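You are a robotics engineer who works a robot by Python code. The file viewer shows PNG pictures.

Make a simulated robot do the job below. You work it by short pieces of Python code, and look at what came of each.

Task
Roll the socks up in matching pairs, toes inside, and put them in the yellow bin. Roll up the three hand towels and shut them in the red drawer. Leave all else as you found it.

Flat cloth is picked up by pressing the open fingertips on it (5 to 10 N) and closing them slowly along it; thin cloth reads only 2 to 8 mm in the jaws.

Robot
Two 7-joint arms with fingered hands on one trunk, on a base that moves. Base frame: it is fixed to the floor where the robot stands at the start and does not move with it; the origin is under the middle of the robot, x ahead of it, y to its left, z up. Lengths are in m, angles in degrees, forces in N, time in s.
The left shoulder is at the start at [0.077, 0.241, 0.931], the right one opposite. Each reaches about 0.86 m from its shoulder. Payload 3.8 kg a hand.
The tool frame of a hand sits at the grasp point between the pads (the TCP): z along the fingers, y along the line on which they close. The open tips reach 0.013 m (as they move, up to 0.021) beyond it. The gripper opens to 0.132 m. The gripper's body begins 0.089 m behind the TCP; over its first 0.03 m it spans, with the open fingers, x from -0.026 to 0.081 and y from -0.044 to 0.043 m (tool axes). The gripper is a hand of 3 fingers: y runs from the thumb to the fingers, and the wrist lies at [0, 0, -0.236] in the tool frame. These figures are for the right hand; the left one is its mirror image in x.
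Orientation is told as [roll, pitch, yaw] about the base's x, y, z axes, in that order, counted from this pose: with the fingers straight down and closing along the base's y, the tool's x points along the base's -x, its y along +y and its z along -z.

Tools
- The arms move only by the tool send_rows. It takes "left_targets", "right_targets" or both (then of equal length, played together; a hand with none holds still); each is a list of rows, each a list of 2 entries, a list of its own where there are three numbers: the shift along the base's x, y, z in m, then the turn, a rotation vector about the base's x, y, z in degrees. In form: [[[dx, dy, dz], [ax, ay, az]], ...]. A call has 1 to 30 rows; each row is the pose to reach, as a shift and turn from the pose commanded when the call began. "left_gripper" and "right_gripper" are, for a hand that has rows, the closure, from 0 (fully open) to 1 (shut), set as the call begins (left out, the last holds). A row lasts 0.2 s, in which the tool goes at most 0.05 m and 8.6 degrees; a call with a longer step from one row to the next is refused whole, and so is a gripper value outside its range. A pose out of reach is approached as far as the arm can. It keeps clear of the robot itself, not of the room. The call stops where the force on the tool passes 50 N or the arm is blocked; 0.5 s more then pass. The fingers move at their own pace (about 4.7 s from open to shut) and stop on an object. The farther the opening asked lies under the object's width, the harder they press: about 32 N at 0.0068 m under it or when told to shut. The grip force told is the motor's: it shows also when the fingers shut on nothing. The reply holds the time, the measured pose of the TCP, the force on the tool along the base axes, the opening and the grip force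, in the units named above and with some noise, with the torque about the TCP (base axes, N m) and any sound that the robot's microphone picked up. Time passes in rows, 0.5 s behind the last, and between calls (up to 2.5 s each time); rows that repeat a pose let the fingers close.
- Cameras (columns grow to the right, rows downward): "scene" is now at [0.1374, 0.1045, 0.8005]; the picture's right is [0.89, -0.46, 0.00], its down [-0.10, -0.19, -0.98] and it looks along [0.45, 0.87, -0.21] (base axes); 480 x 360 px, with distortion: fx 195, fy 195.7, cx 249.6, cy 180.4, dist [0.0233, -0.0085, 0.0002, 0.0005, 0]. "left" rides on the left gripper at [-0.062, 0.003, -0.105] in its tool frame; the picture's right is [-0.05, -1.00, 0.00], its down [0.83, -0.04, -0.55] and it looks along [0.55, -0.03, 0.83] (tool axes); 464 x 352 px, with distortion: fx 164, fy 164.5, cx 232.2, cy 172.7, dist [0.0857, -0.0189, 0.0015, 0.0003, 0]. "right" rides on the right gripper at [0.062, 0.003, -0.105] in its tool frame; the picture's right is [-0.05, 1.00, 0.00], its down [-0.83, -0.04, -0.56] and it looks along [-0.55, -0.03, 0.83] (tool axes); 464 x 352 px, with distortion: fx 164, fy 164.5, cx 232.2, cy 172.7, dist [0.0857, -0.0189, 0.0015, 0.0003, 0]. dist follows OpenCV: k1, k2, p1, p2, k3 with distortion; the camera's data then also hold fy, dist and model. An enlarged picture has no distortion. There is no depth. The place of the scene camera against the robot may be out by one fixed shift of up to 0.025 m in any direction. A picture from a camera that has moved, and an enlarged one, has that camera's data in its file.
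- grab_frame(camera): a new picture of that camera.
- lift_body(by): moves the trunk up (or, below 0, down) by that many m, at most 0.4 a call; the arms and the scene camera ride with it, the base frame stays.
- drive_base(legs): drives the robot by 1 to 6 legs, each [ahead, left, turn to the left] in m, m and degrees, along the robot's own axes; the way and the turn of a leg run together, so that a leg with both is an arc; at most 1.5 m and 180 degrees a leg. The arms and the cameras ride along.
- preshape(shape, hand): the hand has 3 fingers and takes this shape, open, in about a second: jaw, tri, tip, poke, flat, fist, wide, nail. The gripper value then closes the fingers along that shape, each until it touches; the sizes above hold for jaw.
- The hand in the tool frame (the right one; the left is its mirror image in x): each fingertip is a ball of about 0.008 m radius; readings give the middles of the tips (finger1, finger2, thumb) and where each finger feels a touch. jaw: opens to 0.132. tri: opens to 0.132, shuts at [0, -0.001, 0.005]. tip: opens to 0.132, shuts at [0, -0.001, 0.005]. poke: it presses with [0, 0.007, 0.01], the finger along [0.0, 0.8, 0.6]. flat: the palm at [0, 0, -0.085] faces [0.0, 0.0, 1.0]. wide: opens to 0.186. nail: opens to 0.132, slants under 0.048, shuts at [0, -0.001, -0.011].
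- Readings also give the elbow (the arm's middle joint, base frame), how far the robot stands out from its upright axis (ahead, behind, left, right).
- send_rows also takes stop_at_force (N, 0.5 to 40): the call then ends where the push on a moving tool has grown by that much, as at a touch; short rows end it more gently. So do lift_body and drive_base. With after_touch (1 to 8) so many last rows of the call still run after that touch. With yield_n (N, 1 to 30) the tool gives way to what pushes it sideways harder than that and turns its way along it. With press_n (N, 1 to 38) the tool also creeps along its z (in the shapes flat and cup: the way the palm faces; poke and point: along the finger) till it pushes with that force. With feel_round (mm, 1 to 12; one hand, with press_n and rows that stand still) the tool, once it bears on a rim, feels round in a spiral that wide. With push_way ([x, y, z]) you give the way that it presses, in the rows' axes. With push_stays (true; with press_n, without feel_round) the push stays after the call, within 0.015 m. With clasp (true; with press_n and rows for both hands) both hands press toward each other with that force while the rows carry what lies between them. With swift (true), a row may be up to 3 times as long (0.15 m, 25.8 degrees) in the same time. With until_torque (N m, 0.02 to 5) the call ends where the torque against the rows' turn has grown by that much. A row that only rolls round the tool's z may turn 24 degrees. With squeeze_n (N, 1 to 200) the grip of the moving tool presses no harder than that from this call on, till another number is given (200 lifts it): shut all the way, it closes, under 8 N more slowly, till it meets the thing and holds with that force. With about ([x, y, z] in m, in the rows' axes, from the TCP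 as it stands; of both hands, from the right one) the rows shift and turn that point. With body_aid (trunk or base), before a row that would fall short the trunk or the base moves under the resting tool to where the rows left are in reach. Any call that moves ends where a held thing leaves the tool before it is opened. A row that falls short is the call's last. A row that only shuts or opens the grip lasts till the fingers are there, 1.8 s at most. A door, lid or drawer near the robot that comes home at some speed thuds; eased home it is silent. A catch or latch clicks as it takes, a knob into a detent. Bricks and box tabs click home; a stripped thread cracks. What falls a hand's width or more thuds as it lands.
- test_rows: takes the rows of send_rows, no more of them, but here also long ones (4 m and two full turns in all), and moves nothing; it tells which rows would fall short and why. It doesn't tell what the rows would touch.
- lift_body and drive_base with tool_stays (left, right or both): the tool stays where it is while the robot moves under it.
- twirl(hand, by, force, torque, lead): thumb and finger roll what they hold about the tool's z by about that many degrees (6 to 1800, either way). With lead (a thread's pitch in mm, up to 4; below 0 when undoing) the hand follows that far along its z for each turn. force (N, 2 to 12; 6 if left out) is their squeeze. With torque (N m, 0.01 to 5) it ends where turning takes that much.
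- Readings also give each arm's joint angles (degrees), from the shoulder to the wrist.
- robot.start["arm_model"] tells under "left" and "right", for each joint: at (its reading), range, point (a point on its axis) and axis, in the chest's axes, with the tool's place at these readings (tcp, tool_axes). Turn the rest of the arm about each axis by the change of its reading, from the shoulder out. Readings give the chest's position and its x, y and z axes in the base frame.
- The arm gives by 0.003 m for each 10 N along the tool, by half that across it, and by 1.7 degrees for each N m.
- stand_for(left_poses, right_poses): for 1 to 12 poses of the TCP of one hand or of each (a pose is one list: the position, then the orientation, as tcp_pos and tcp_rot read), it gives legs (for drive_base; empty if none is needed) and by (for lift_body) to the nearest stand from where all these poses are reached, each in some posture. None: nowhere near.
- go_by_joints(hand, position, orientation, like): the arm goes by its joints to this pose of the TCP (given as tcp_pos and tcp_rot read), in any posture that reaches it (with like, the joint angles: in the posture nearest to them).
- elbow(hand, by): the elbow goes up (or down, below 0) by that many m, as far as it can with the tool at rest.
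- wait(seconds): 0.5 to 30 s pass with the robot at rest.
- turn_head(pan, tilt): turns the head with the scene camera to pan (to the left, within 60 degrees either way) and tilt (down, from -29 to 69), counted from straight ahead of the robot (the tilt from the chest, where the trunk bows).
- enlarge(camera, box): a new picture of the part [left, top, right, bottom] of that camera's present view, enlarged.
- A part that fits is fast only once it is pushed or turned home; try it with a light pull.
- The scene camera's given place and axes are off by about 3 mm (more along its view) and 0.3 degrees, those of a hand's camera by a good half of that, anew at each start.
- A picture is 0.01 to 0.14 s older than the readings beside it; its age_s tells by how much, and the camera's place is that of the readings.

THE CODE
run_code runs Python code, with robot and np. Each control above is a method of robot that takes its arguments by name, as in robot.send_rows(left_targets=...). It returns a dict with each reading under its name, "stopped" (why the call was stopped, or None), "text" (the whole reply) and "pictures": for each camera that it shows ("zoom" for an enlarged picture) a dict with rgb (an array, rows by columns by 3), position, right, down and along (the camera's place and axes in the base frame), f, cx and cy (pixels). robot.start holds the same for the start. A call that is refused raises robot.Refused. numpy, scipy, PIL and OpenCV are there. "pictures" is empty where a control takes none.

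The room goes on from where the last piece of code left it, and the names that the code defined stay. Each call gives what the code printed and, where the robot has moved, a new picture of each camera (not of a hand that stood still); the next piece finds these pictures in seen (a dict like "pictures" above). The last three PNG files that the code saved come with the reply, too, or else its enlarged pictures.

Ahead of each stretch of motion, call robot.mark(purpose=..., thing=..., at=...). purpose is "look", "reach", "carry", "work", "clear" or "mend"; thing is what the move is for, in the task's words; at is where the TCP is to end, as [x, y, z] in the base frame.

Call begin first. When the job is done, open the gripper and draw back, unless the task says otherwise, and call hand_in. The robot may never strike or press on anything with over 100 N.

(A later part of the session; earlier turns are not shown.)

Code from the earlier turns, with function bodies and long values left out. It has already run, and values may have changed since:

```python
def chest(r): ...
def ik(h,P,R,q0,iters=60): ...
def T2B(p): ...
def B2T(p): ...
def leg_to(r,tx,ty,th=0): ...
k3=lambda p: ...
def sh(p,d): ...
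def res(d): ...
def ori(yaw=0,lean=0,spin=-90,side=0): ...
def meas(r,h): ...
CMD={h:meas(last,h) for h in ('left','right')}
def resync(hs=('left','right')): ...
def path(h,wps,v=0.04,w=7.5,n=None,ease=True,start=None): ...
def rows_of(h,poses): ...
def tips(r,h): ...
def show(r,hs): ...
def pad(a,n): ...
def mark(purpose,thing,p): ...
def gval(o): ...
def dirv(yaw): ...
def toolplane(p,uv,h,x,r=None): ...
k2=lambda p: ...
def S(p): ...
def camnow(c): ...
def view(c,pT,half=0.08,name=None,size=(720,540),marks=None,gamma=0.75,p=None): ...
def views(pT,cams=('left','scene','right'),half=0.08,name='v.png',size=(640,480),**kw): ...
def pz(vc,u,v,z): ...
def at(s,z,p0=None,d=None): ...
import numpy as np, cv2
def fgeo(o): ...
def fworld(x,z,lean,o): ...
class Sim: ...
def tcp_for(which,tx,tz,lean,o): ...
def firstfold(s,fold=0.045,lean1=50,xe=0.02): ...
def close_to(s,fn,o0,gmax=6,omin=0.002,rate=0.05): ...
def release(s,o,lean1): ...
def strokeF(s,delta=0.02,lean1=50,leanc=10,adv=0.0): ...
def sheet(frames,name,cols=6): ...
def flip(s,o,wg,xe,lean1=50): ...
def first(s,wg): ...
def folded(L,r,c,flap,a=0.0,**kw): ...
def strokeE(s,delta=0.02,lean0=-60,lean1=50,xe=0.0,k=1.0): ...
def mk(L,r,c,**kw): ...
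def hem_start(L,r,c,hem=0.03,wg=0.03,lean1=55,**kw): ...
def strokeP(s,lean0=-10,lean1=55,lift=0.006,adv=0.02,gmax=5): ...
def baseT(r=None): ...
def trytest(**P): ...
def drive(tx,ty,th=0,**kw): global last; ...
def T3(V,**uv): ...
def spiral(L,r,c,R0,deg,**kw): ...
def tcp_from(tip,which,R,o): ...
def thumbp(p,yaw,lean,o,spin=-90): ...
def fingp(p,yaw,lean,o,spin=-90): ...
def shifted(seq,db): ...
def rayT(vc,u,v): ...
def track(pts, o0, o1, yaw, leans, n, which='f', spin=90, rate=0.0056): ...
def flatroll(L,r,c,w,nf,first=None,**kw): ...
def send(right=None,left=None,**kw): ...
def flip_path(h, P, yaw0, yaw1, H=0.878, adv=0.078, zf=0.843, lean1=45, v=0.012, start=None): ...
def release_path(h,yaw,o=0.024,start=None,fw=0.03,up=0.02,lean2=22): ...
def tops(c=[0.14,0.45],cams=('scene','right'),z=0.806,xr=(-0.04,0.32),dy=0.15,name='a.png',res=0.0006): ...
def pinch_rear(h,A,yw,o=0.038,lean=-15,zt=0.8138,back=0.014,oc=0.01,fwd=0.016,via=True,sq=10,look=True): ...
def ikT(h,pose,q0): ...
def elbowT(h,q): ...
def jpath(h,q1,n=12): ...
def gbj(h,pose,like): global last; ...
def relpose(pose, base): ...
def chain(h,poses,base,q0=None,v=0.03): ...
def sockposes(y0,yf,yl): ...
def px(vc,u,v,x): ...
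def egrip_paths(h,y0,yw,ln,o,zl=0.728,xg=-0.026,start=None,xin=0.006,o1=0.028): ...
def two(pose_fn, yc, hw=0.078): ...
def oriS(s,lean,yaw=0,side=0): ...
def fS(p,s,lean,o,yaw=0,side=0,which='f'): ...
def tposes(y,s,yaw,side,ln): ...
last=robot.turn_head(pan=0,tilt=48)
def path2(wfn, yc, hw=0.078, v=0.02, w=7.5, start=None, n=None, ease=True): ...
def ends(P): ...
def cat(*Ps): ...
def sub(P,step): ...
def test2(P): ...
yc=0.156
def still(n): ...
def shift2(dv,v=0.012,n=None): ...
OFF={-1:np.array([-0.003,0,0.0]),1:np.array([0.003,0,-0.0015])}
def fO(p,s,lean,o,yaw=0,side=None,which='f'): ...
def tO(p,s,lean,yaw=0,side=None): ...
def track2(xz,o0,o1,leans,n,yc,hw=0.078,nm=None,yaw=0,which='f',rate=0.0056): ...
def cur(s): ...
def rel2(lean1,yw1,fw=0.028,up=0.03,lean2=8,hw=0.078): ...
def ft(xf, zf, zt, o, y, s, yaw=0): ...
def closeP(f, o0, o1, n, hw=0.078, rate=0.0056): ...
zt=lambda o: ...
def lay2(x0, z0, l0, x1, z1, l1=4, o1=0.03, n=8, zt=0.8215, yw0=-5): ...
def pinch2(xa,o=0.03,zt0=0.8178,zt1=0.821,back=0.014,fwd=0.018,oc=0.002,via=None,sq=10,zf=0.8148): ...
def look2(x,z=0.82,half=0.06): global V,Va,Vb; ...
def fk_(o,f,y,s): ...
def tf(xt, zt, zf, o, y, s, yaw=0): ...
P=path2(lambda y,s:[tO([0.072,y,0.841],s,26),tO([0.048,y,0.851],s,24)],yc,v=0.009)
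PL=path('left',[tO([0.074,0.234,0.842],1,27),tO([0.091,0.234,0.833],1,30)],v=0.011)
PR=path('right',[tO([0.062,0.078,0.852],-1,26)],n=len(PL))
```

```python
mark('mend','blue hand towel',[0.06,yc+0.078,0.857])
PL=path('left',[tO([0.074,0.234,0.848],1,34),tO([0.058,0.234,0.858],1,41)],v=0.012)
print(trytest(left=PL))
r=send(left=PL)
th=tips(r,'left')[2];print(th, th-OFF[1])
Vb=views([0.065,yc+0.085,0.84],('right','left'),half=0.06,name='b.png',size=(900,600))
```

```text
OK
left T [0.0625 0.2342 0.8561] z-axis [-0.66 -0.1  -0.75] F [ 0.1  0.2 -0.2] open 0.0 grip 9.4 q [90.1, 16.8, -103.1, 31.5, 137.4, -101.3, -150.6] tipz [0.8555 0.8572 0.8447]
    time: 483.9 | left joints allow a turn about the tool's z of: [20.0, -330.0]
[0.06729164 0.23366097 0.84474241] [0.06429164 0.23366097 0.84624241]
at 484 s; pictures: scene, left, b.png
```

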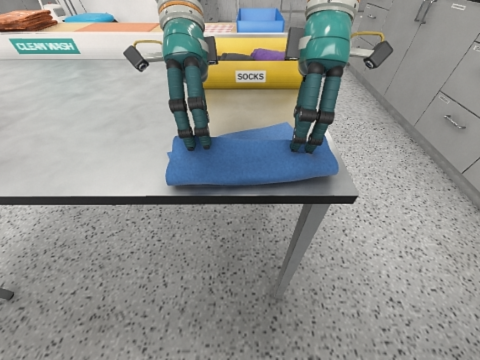

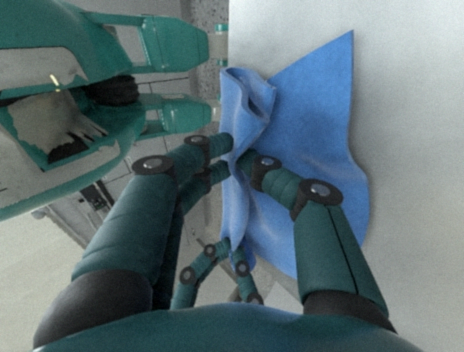

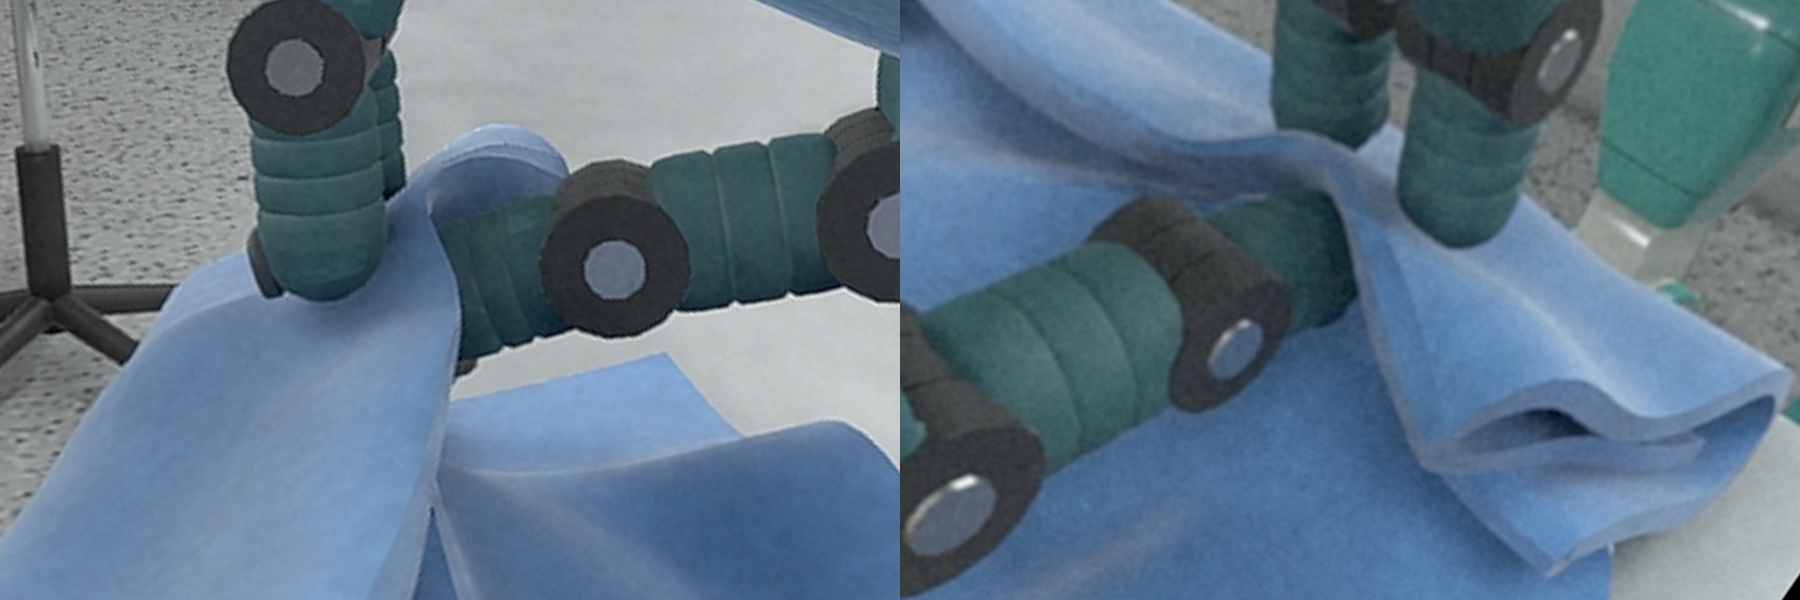

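```python
th0=np.array([0.0643,0.2337,0.8462])
PL=[fO(th0+np.array([0.0007*i,0,0]),1,41,min(0.012,0.0056*i),which='t') for i in range(1,4)]
print([p[0].round(4) for p in PL],CMD['left'][0])
r=send(left=PL,lg=gval(0.012))
Vb=views([0.065,yc+0.085,0.84],('right','left'),half=0.06,name='b.png',size=(900,600))
```

```text
[array([0.0621, 0.2341, 0.8551]), array([0.0607, 0.2341, 0.857 ]), array([0.0611, 0.2341, 0.8572])] [0.061  0.234  0.8565]
left T [0.0621 0.2343 0.8568] z-axis [-0.66 -0.1  -0.75] F [ 0.3  0.4 -0.4] open 0.0124 grip 0.1 q [90.2, 17.0, -103.0, 31.7, 137.3, -101.4, -150.5] tipz [0.8621 0.8631 0.8439]
    time: 485.4 | left joints allow a turn about the tool's z of: [20.0, -330.0]
at 485 s; pictures: scene, left, b.png
```

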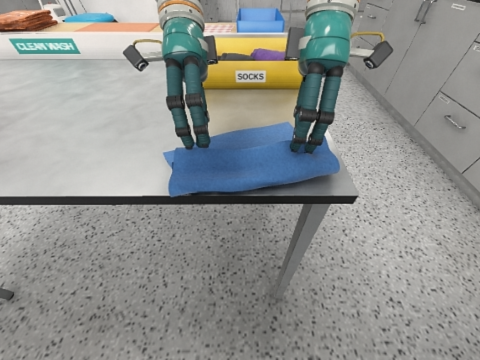

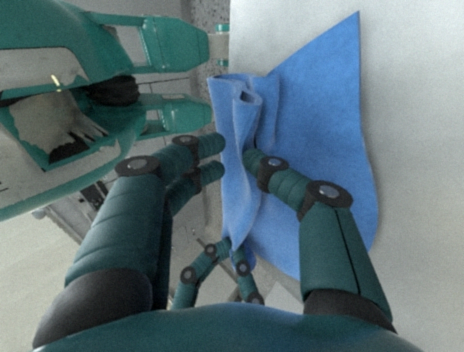

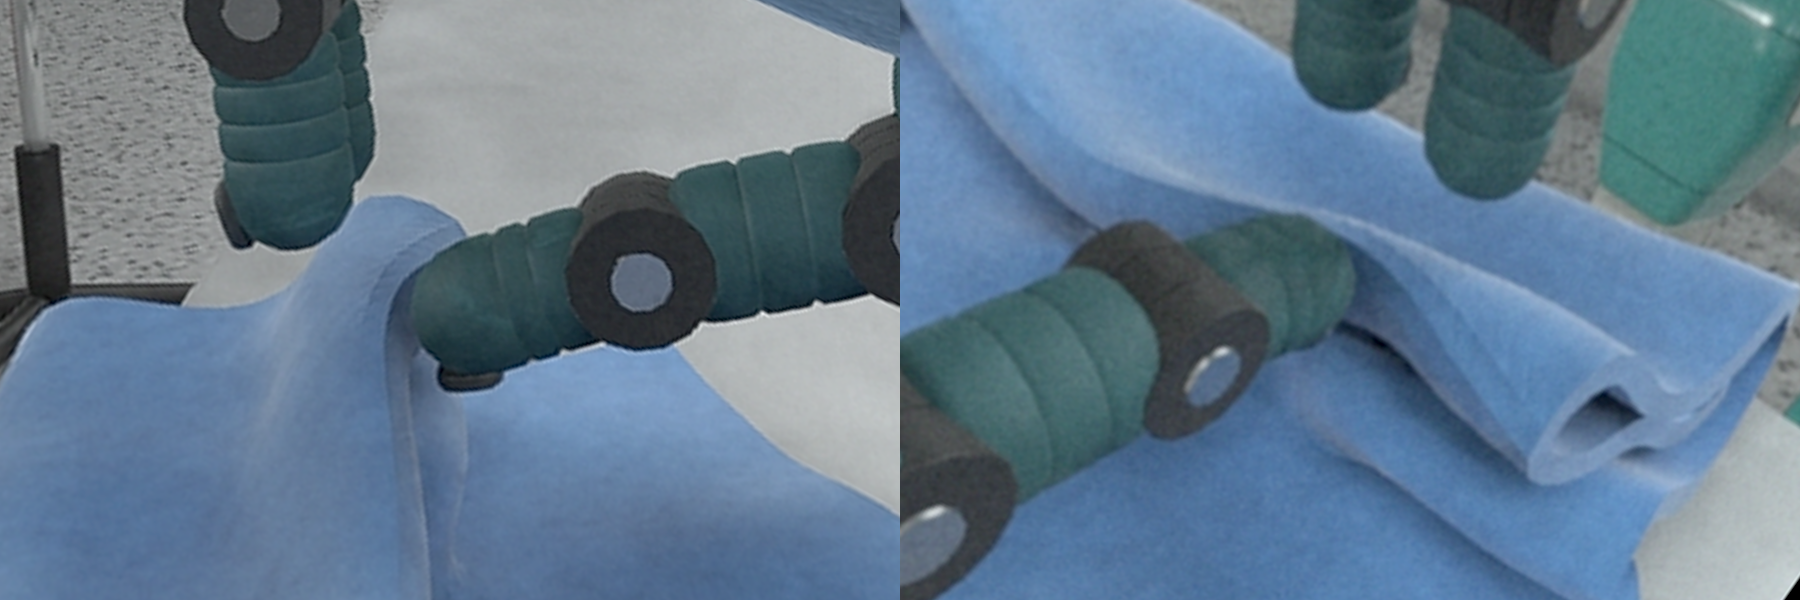

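```python
print(tips(last,'left'))
V=views([0.05,0.234,0.84],('scene','right','left'),half=0.05,name='v.png',size=(660,660),marks=[[0.05,0.234,0.84],[0.04,0.234,0.84],[0.05,0.234,0.83]])
Va=views([0.04,0.28,0.83],('scene','left'),half=0.06,name='a.png',size=(900,700))
for c in ('scene','right','left'): print(c,B2T(np.array(camnow(c)['position'])).round(3))
```

```text
[[0.04746708 0.24541337 0.86208424]
 [0.04832559 0.22212492 0.86308976]
 [0.07151001 0.23344946 0.84386249]]
scene [-0.176  0.163  1.027]
right [0.099 0.006 0.942]
left [0.125 0.307 0.934]
at 485 s; pictures: v.png, a.png
```

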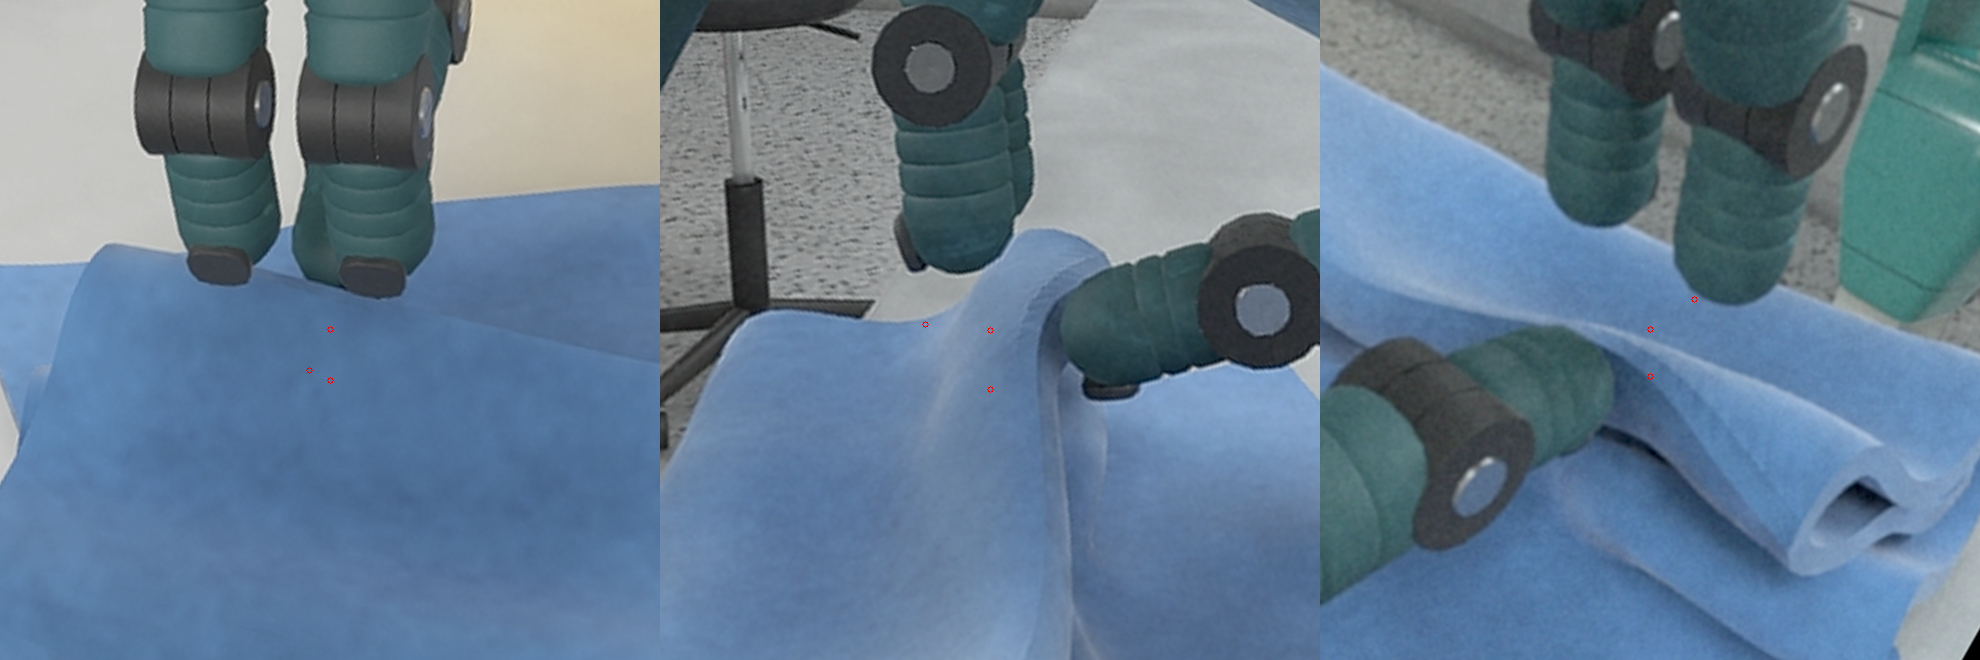

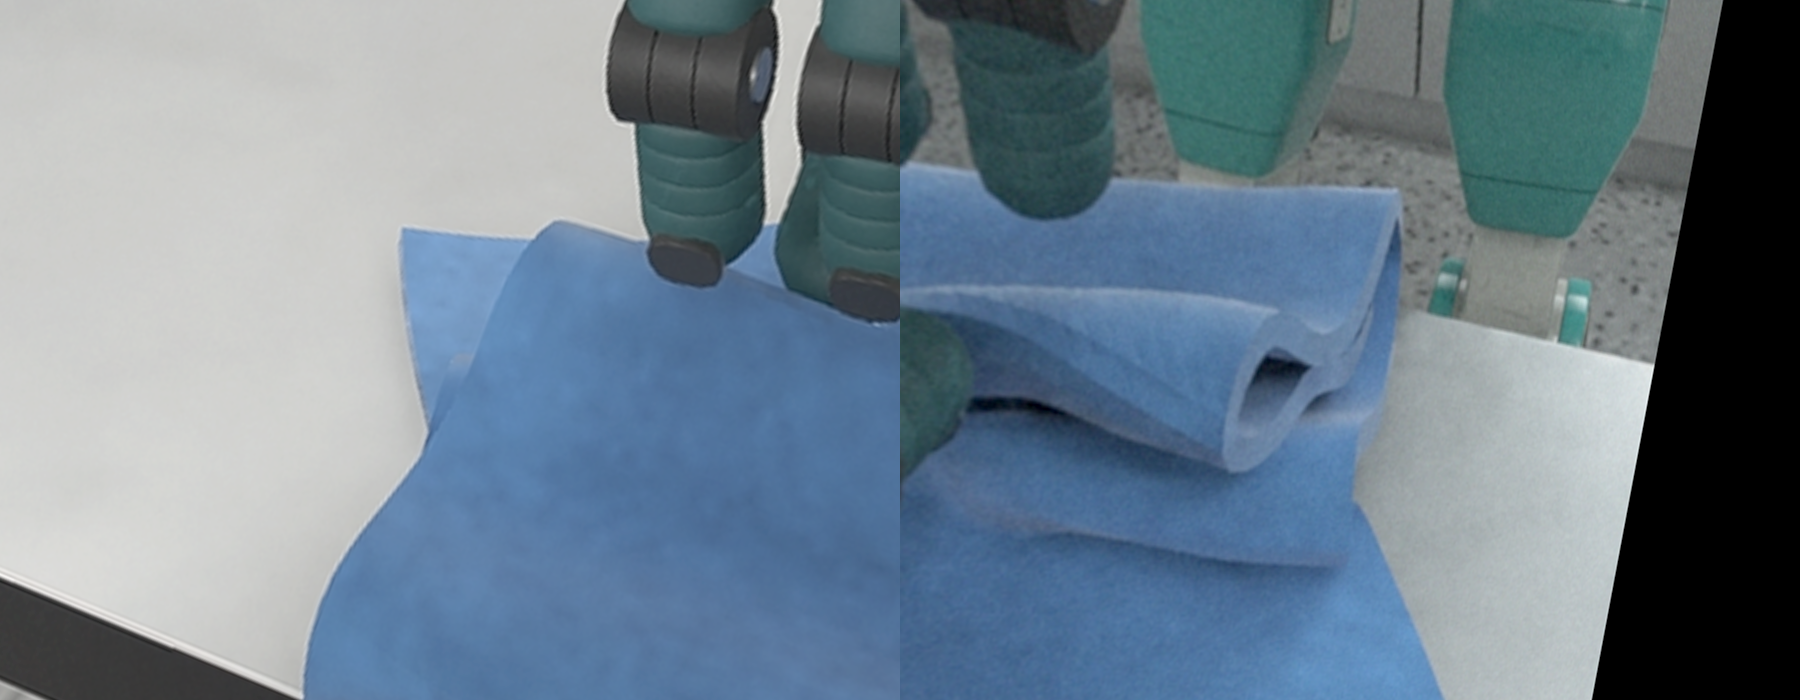

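```python
mark('mend','blue hand towel',[0.052,0.234,0.84])
A=path('left',[tf(0.071,0.841,0.853,0.022,0.234,1),tf(0.069,0.8325,0.8375,0.022,0.234,1)],v=0.01)
n=6
B=[tf(0.069-0.011*min(1,i/4),0.8325,0.8375-0.002*min(1,i/4),max(0,0.022-0.0056*i),0.234,1) for i in range(1,n+1)]
print(trytest(left=A+B))
r=send(left=A,lg=gval(0.022))
Vb=views([0.05,yc+0.085,0.835],('right','left'),half=0.05,name='a.png',size=(900,600))
```

```text
OK
left T [0.054  0.2348 0.8368] z-axis [-0.16 -0.1  -0.98] F [ 0.3  0.  -0.2] open 0.0221 grip 0.1 q [102.4, 38.1, -111.5, 88.0, 116.7, -54.4, -123.1] tipz [0.8339 0.8363 0.8293]
    time: 487.2 | left joints allow a turn about the tool's z of: [50.0, -320.0]
at 487 s; pictures: scene, left, a.png
```

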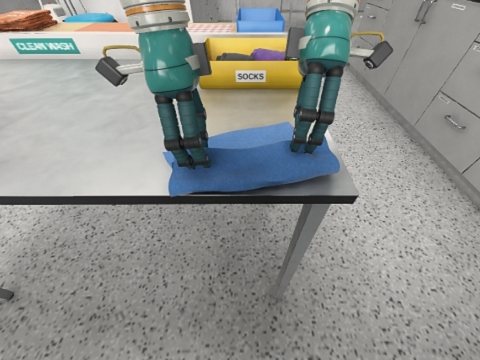

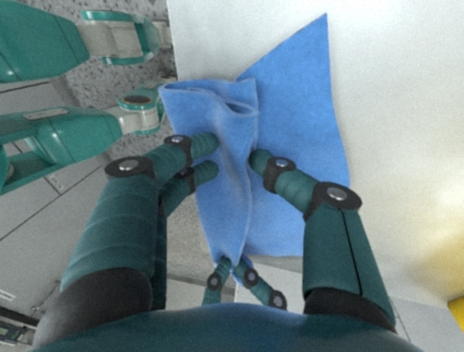

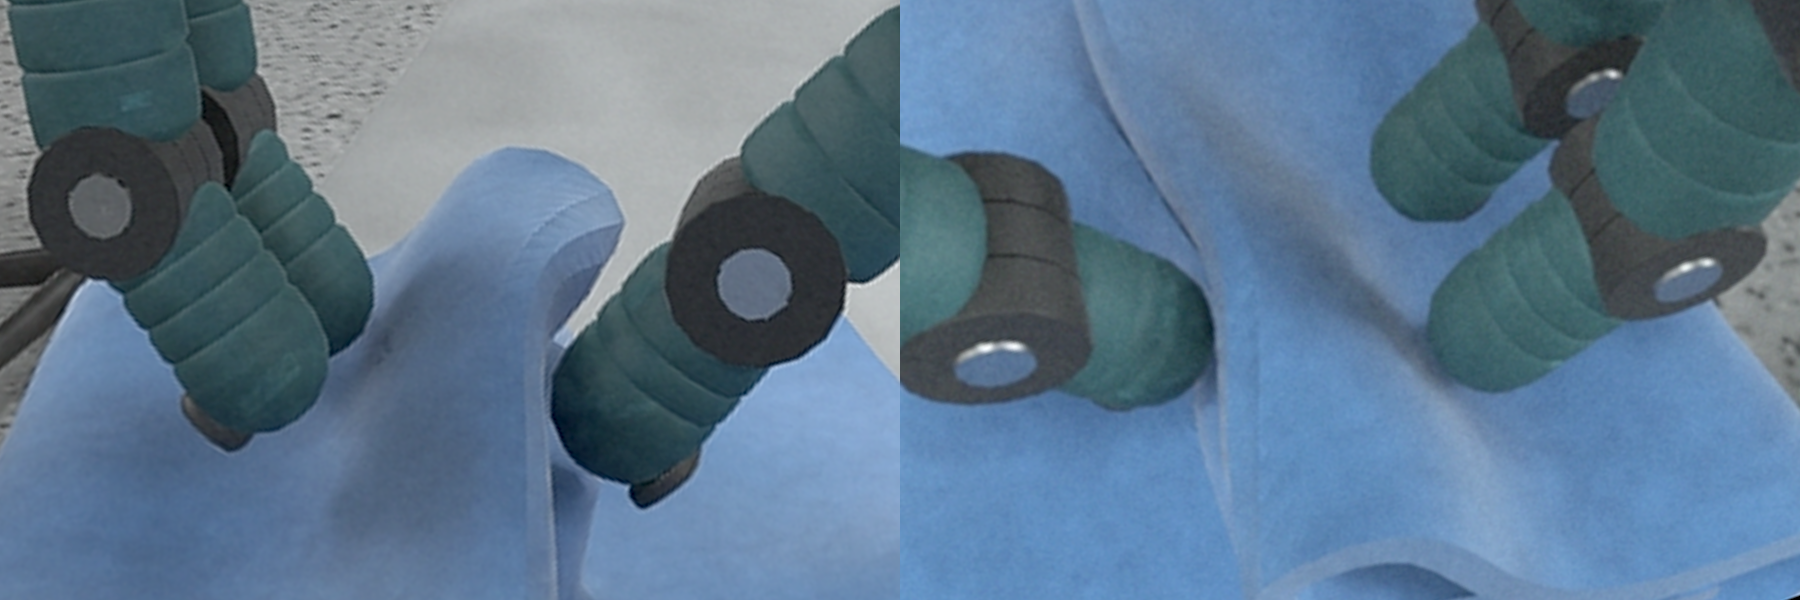

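```python
n=6
B=[tf(0.069-0.007*min(1,i/4),0.8325+0.0015*min(1,i/2),0.8375-0.0005*min(1,i/4),max(0,0.022-0.0056*i),0.234,1) for i in range(1,n+1)]
r=send(left=B,lg=1.0,squeeze_n=10)
mark('mend','blue hand towel',[0.06,0.234,0.875])
P=path2(lambda y,s:[tO([0.06,y,0.875],s,12)],yc,v=0.014)
r=send(**P)
look2(0.06,0.85,0.07)
```

```text
left T [0.0585 0.2341 0.8376] z-axis [-0.24 -0.1  -0.97] F [ 0.3  0.1 -0.2] open 0.0 grip 10.1 q [100.0, 36.4, -108.9, 81.2, 121.3, -60.7, -128.6] tipz [0.8318 0.8342 0.8302]
    time: 488.9 | left joints allow a turn about the tool's z of: [50.0, -320.0]
right T [0.0568 0.0792 0.8759] z-axis [-0.21  0.11 -0.97] F [-0.8  1.2  0.1] open 0.0 grip 10.1 q [104.0, 42.3, -108.4, 88.1, 120.5, -60.9, -126.7] tipz [0.8698 0.8723 0.8684]
left T [0.0637 0.2339 0.8721] z-axis [-0.21 -0.1  -0.97] F [ 0.4  0.3 -0.5] open 0.0 grip 10.2 q [103.9, 38.8, -108.3, 84.0, 121.9, -61.9, -127.2] tipz [0.866  0.8687 0.8649]
    time: 490.2 | left joints allow a turn about the tool's z of: [50.0, -320.0] | right joints allow a turn about the tool's z of: [320.0, -50.0]
at 492 s; pictures: scene, right, left, v.png, a.png, b.png
```

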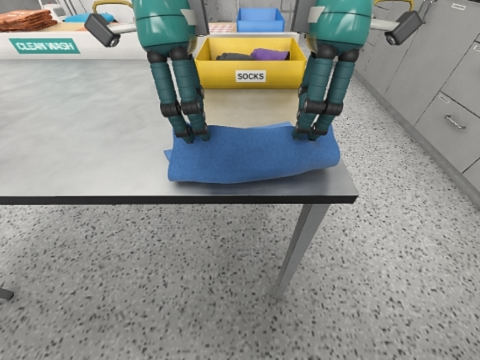

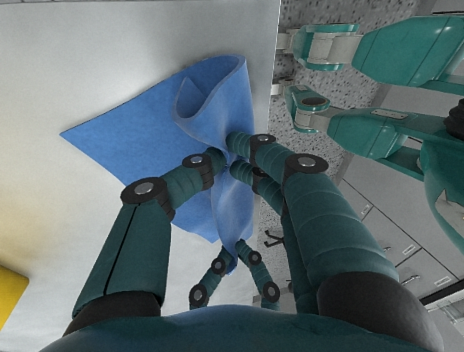

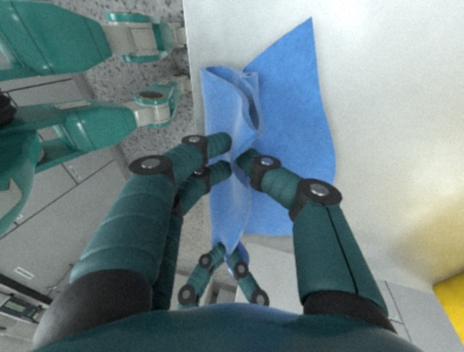

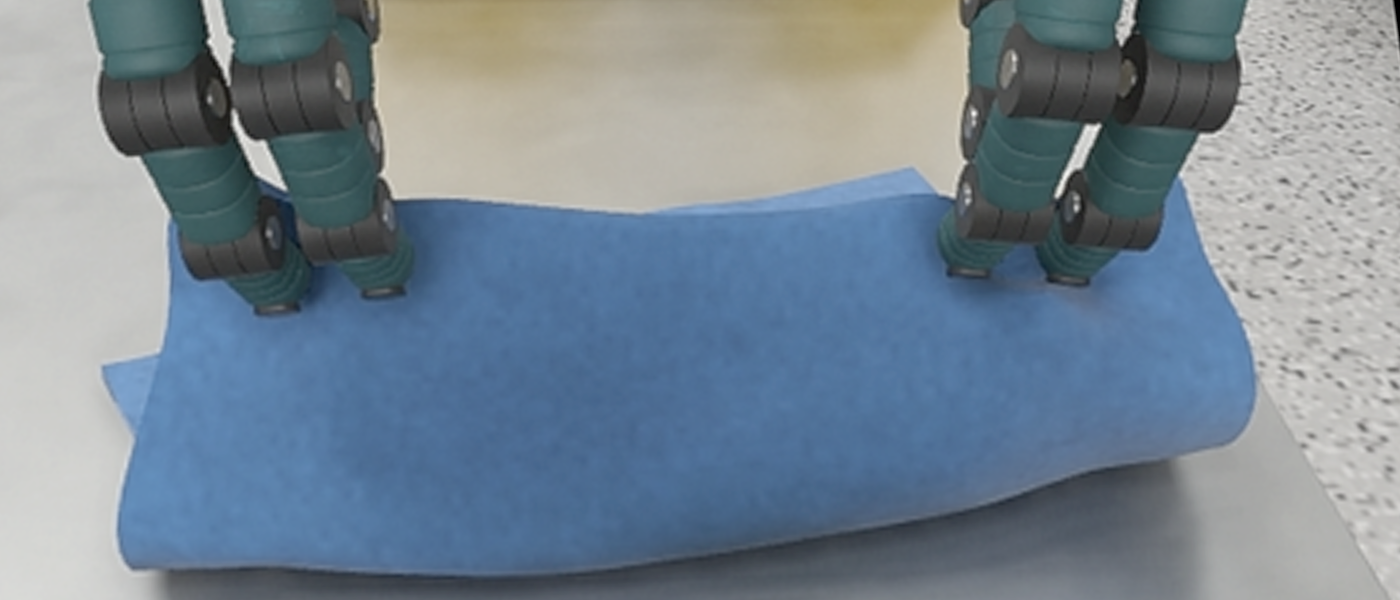

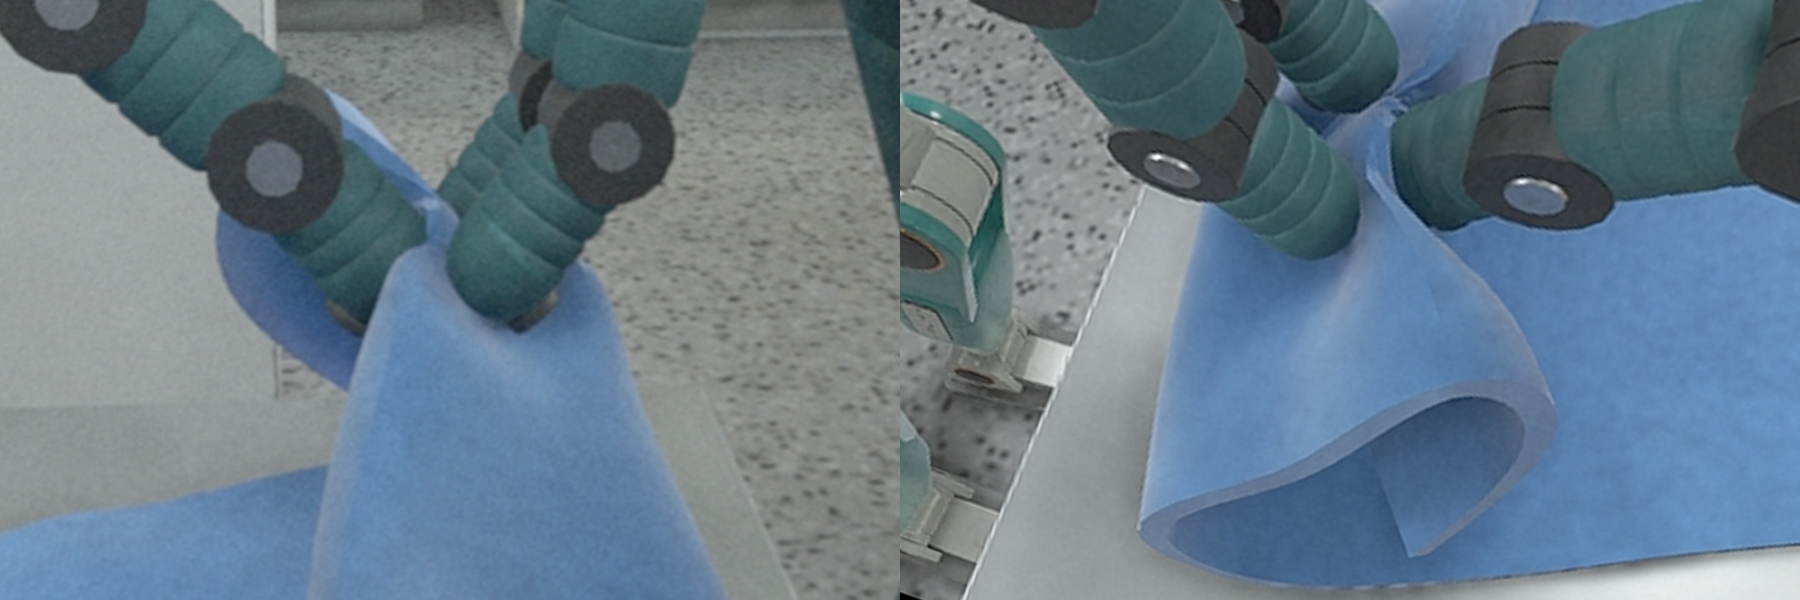

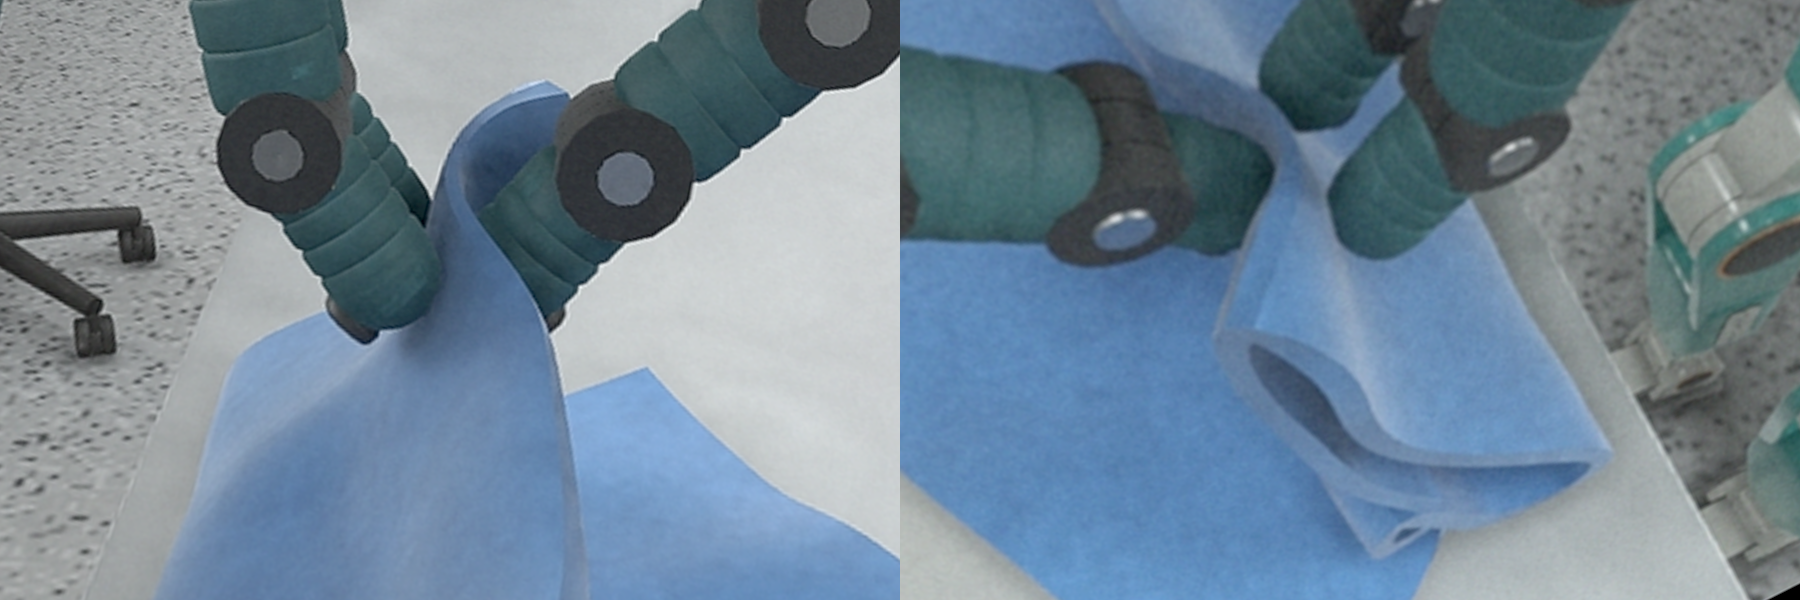

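```python
mark('mend','blue hand towel',[0.16,0.078,1.005])
P=path2(lambda y,s:[tO([0.085,y,0.94],s,2),tO([0.16,y,1.005],s,-8)],yc,v=0.025)
print(test2(P))
r=send(**P)
V=views([0.15,yc,0.9],('scene',),half=0.22,name='v.png',size=(1200,900))
Va=views([0.15,yc,0.9],('right','left'),half=0.16,name='a.png',size=(900,800))
```

```text
OK
right T [0.1564 0.0786 1.0051] z-axis [ 0.14  0.11 -0.98] F [-0.5  0.9  0.2] open 0.0 grip 9.6 q [117.5, 46.0, -107.8, 85.2, 114.9, -60.2, -126.2] tipz [0.9979 1.0007 1.0013]
left T [0.1626 0.2338 1.0016] z-axis [ 0.14 -0.1  -0.99] F [ 0.5  0.  -0.4] open 0.0 grip 9.7 q [116.8, 42.9, -107.0, 81.7, 115.4, -61.2, -126.2] tipz [0.9933 0.9956 0.9982]
    time: 494.6 | left joints allow a turn about the tool's z of: [50.0, -320.0] | right joints allow a turn about the tool's z of: [320.0, -50.0]
at 495 s; pictures: scene, right, left, v.png, a.png
```

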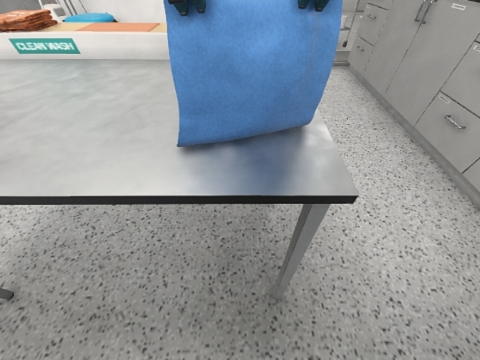

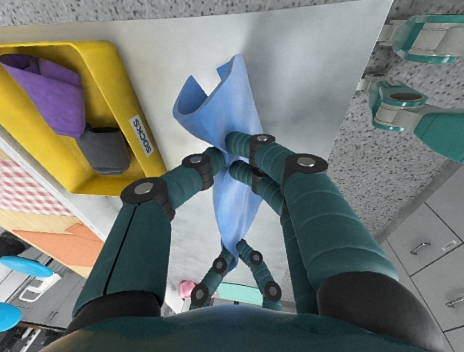

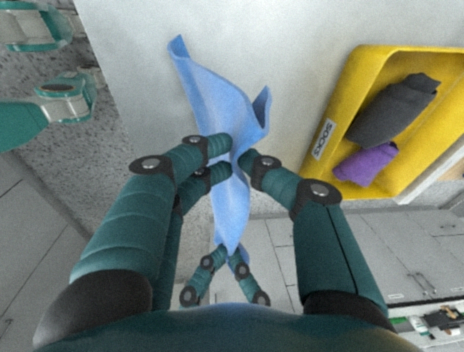

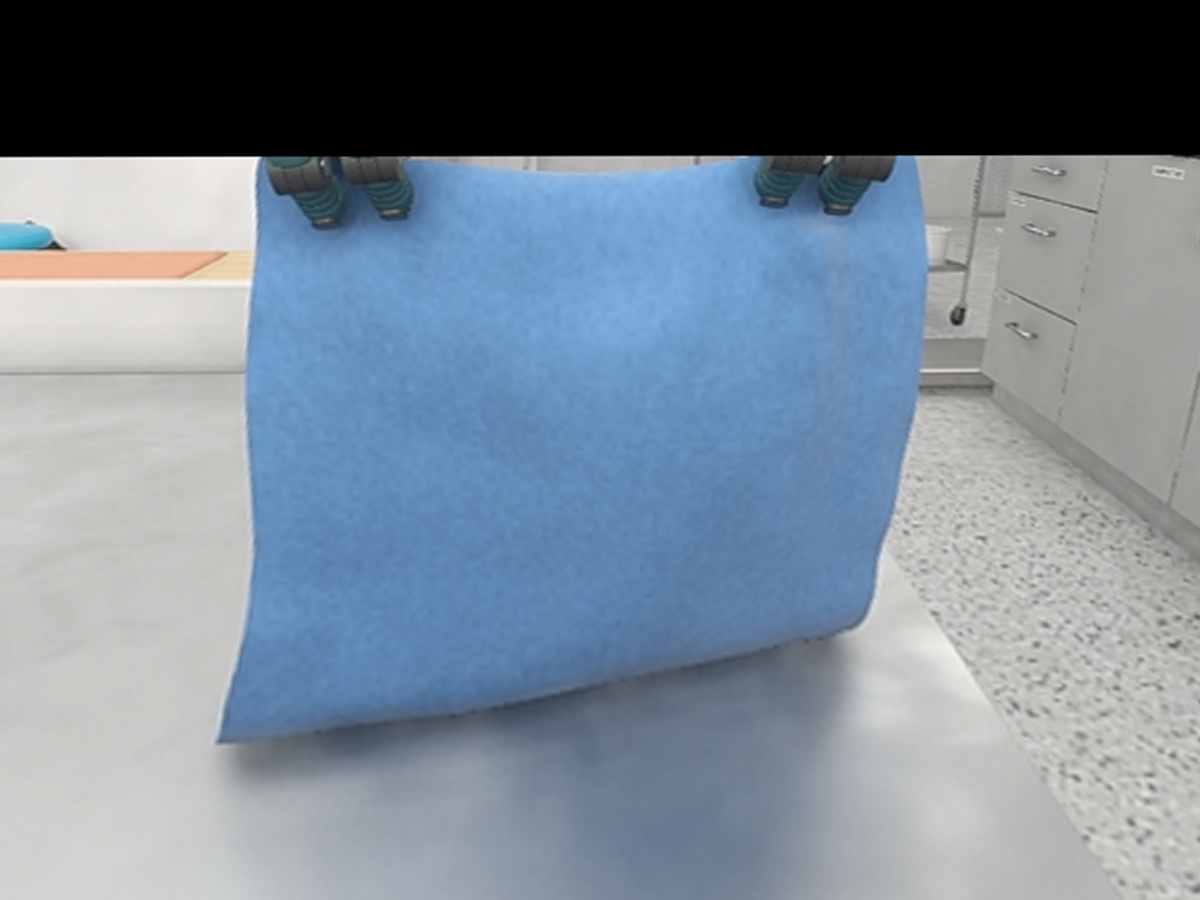

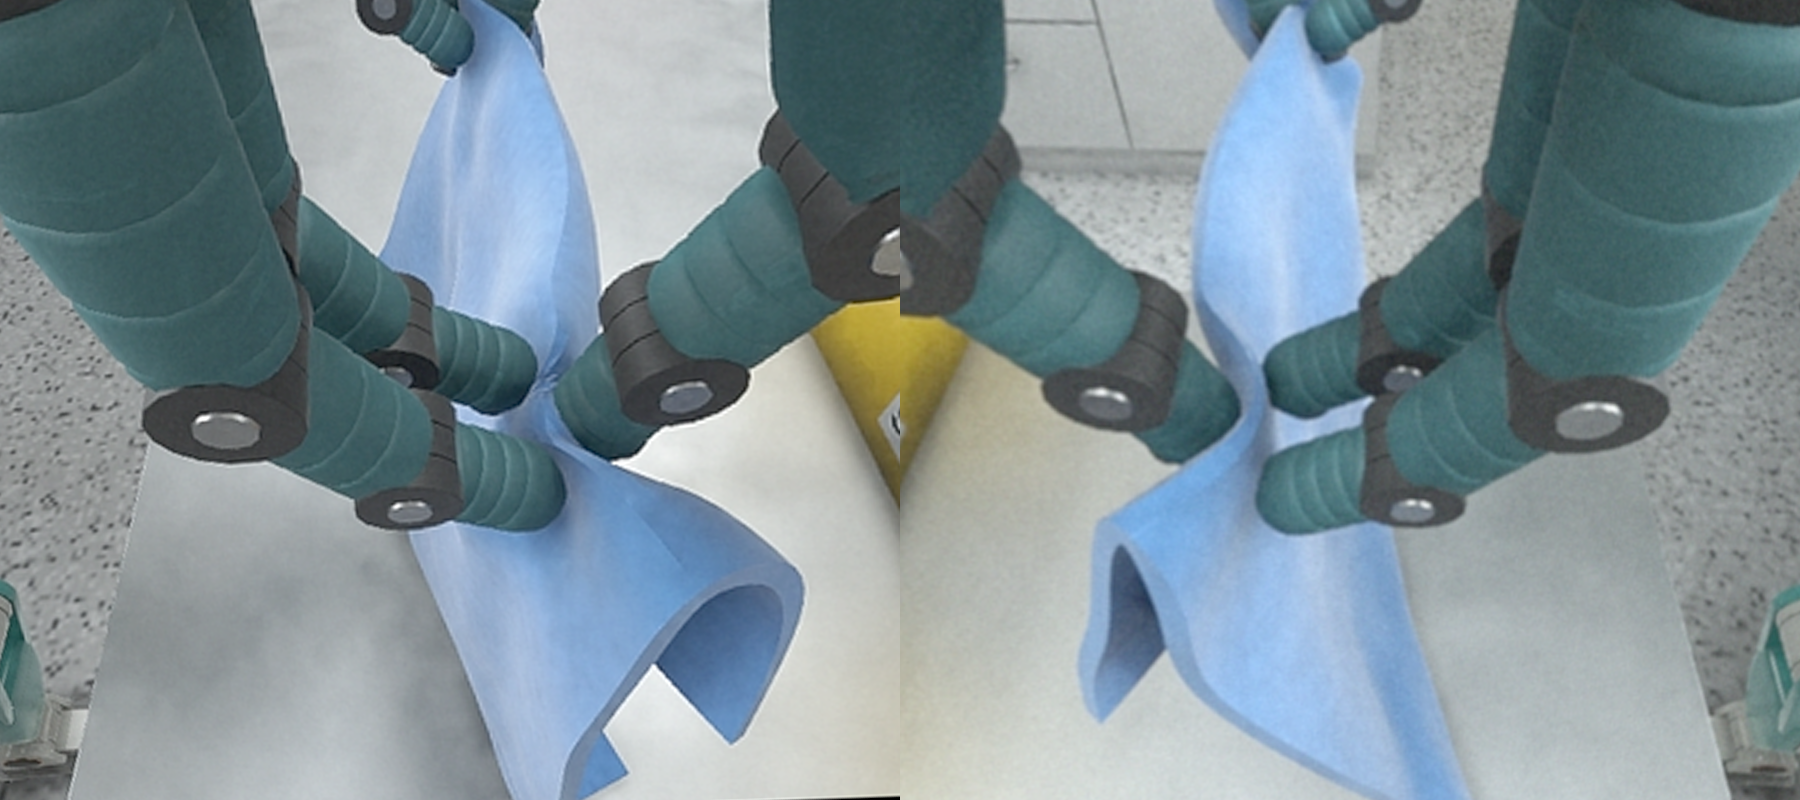

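```python
print(pz(V['scene'],220,742,0.803),pz(V['scene'],862,628,0.803),pz(V['scene'],540,700,0.803))
Va=views([0.12,0.27,0.82],('left','scene'),half=0.07,name='a.png',size=(900,700))
Vb=views([0.18,0.04,0.82],('right','scene'),half=0.07,name='b.png',size=(900,700))
```

```text
[0.1109 0.2946 0.803 ] [0.182  0.0406 0.803 ] [0.1333 0.1796 0.803 ]
at 495 s; pictures: a.png, b.png
```

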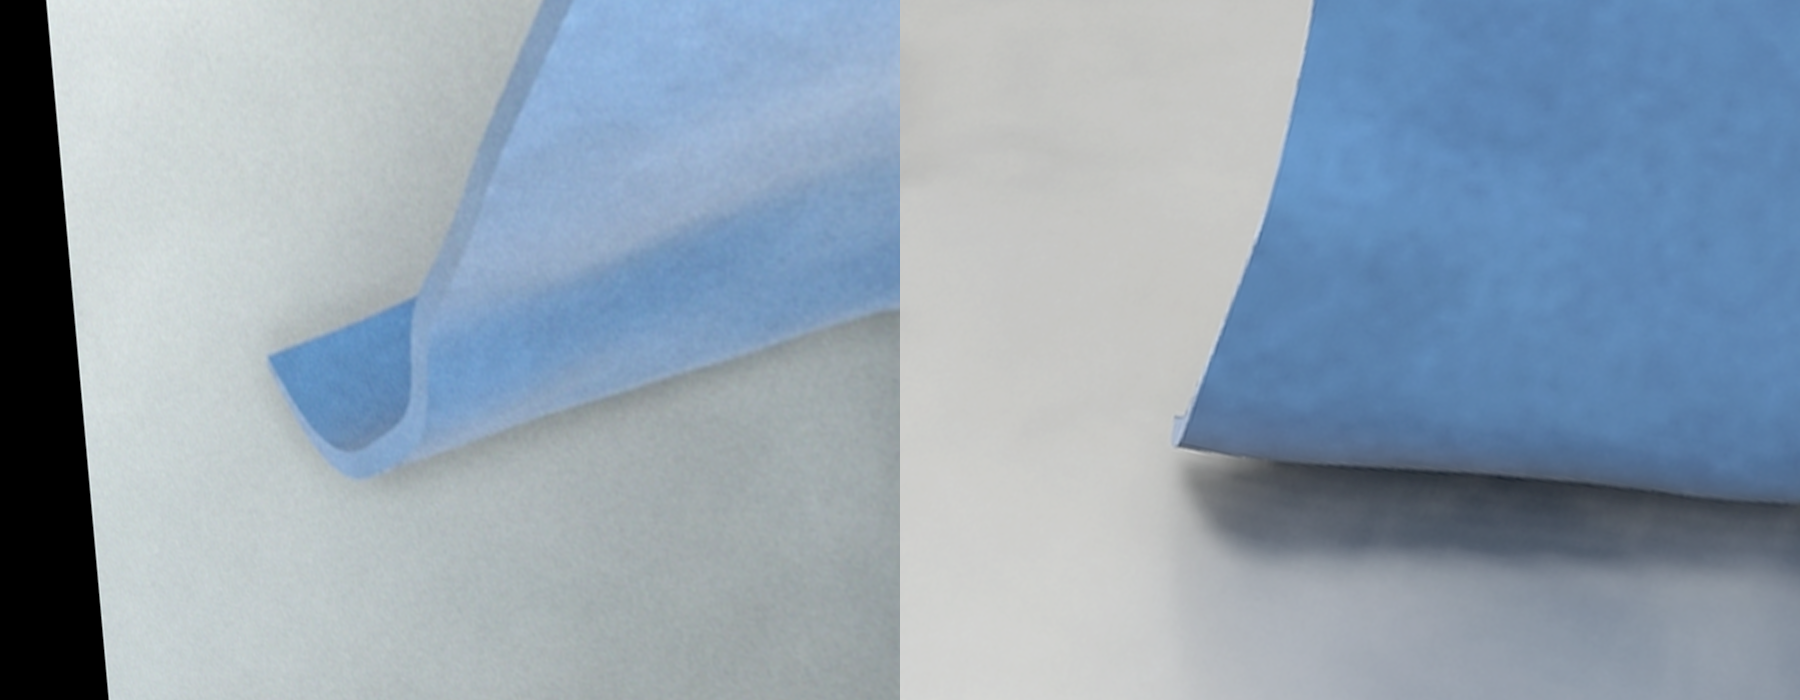

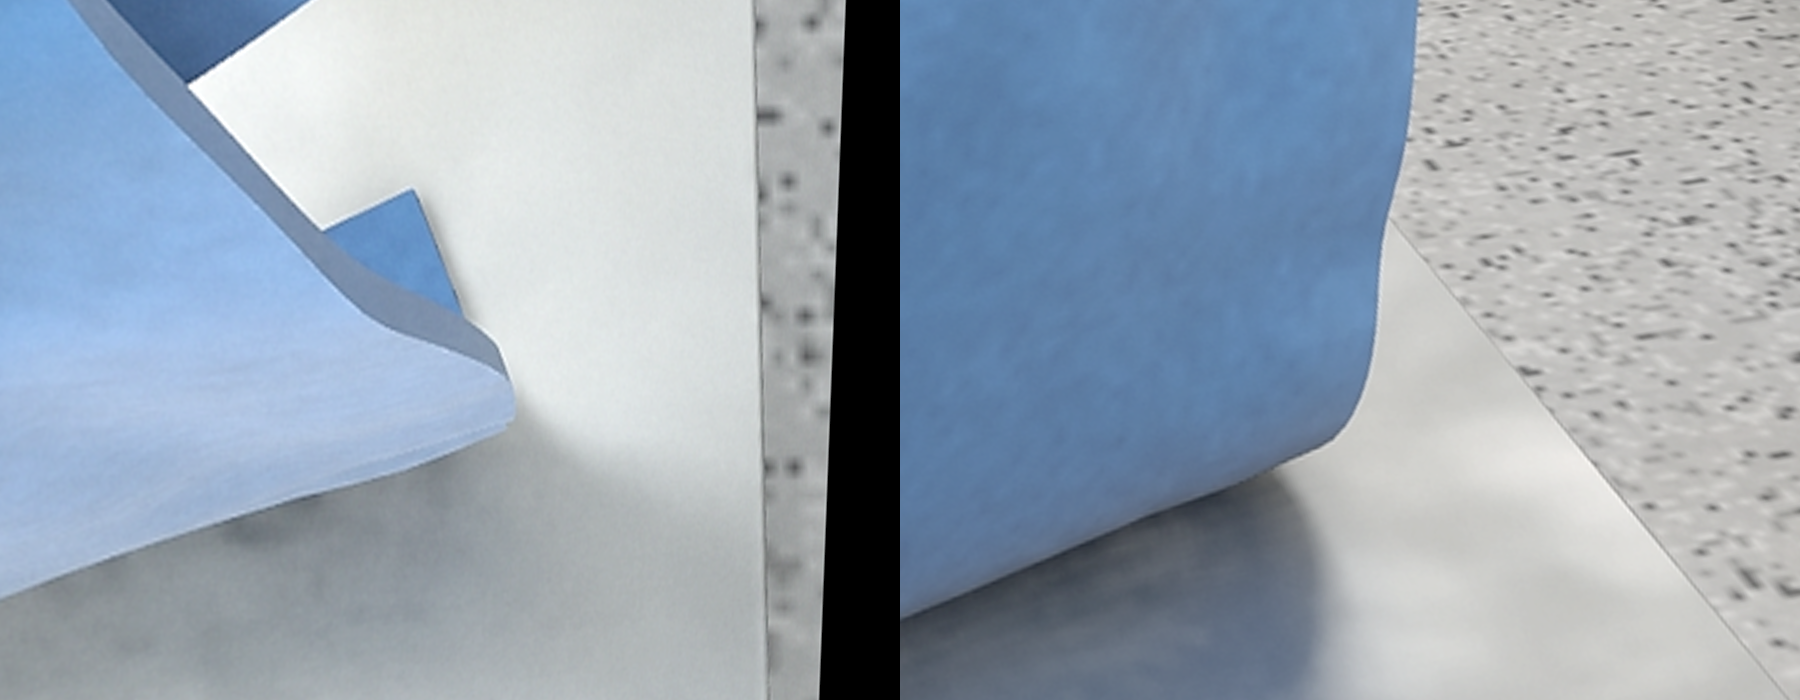

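```python
mark('mend','blue hand towel',[0.04,0.078,0.89])
P=path2(lambda y,s:[tO([0.215,y,1.055],s,-12),tO([0.255,y,1.056],s,-14),tO([0.215,y,1.032],s,-12),tO([0.15,y,0.985],s,-8),tO([0.045,y,0.89],s,0)],yc,v=0.02)
print(test2(P),len(P['right']))
r=send(**P)
look2(0.05,0.85,0.08)
tops([0.1,0.156],cams=('scene','left','right'),z=0.806,xr=(-0.04,0.27),dy=0.16,name='v.png',res=0.0005)
```

```text
OK 21
right T [0.0422 0.0785 0.8907] z-axis [ 0.    0.11 -0.99] F [-1.   0.9  0.4] open 0.0 grip 9.6 q [111.8, 46.2, -114.8, 104.9, 106.4, -47.9, -110.4] tipz [0.8839 0.8862 0.8851]
left T [0.0497 0.2341 0.8894] z-axis [-0.   -0.1  -0.99] F [ 0.3  0.  -0.5] open 0.0 grip 9.5 q [110.8, 43.5, -113.0, 101.5, 107.5, -49.5, -110.8] tipz [0.8822 0.8845 0.8844]
    time: 500.2 | left joints allow a turn about the tool's z of: [60.0, -320.0] | right joints allow a turn about the tool's z of: [310.0, -60.0]
at 500 s; pictures: scene, right, left, a.png, b.png, v.png
```

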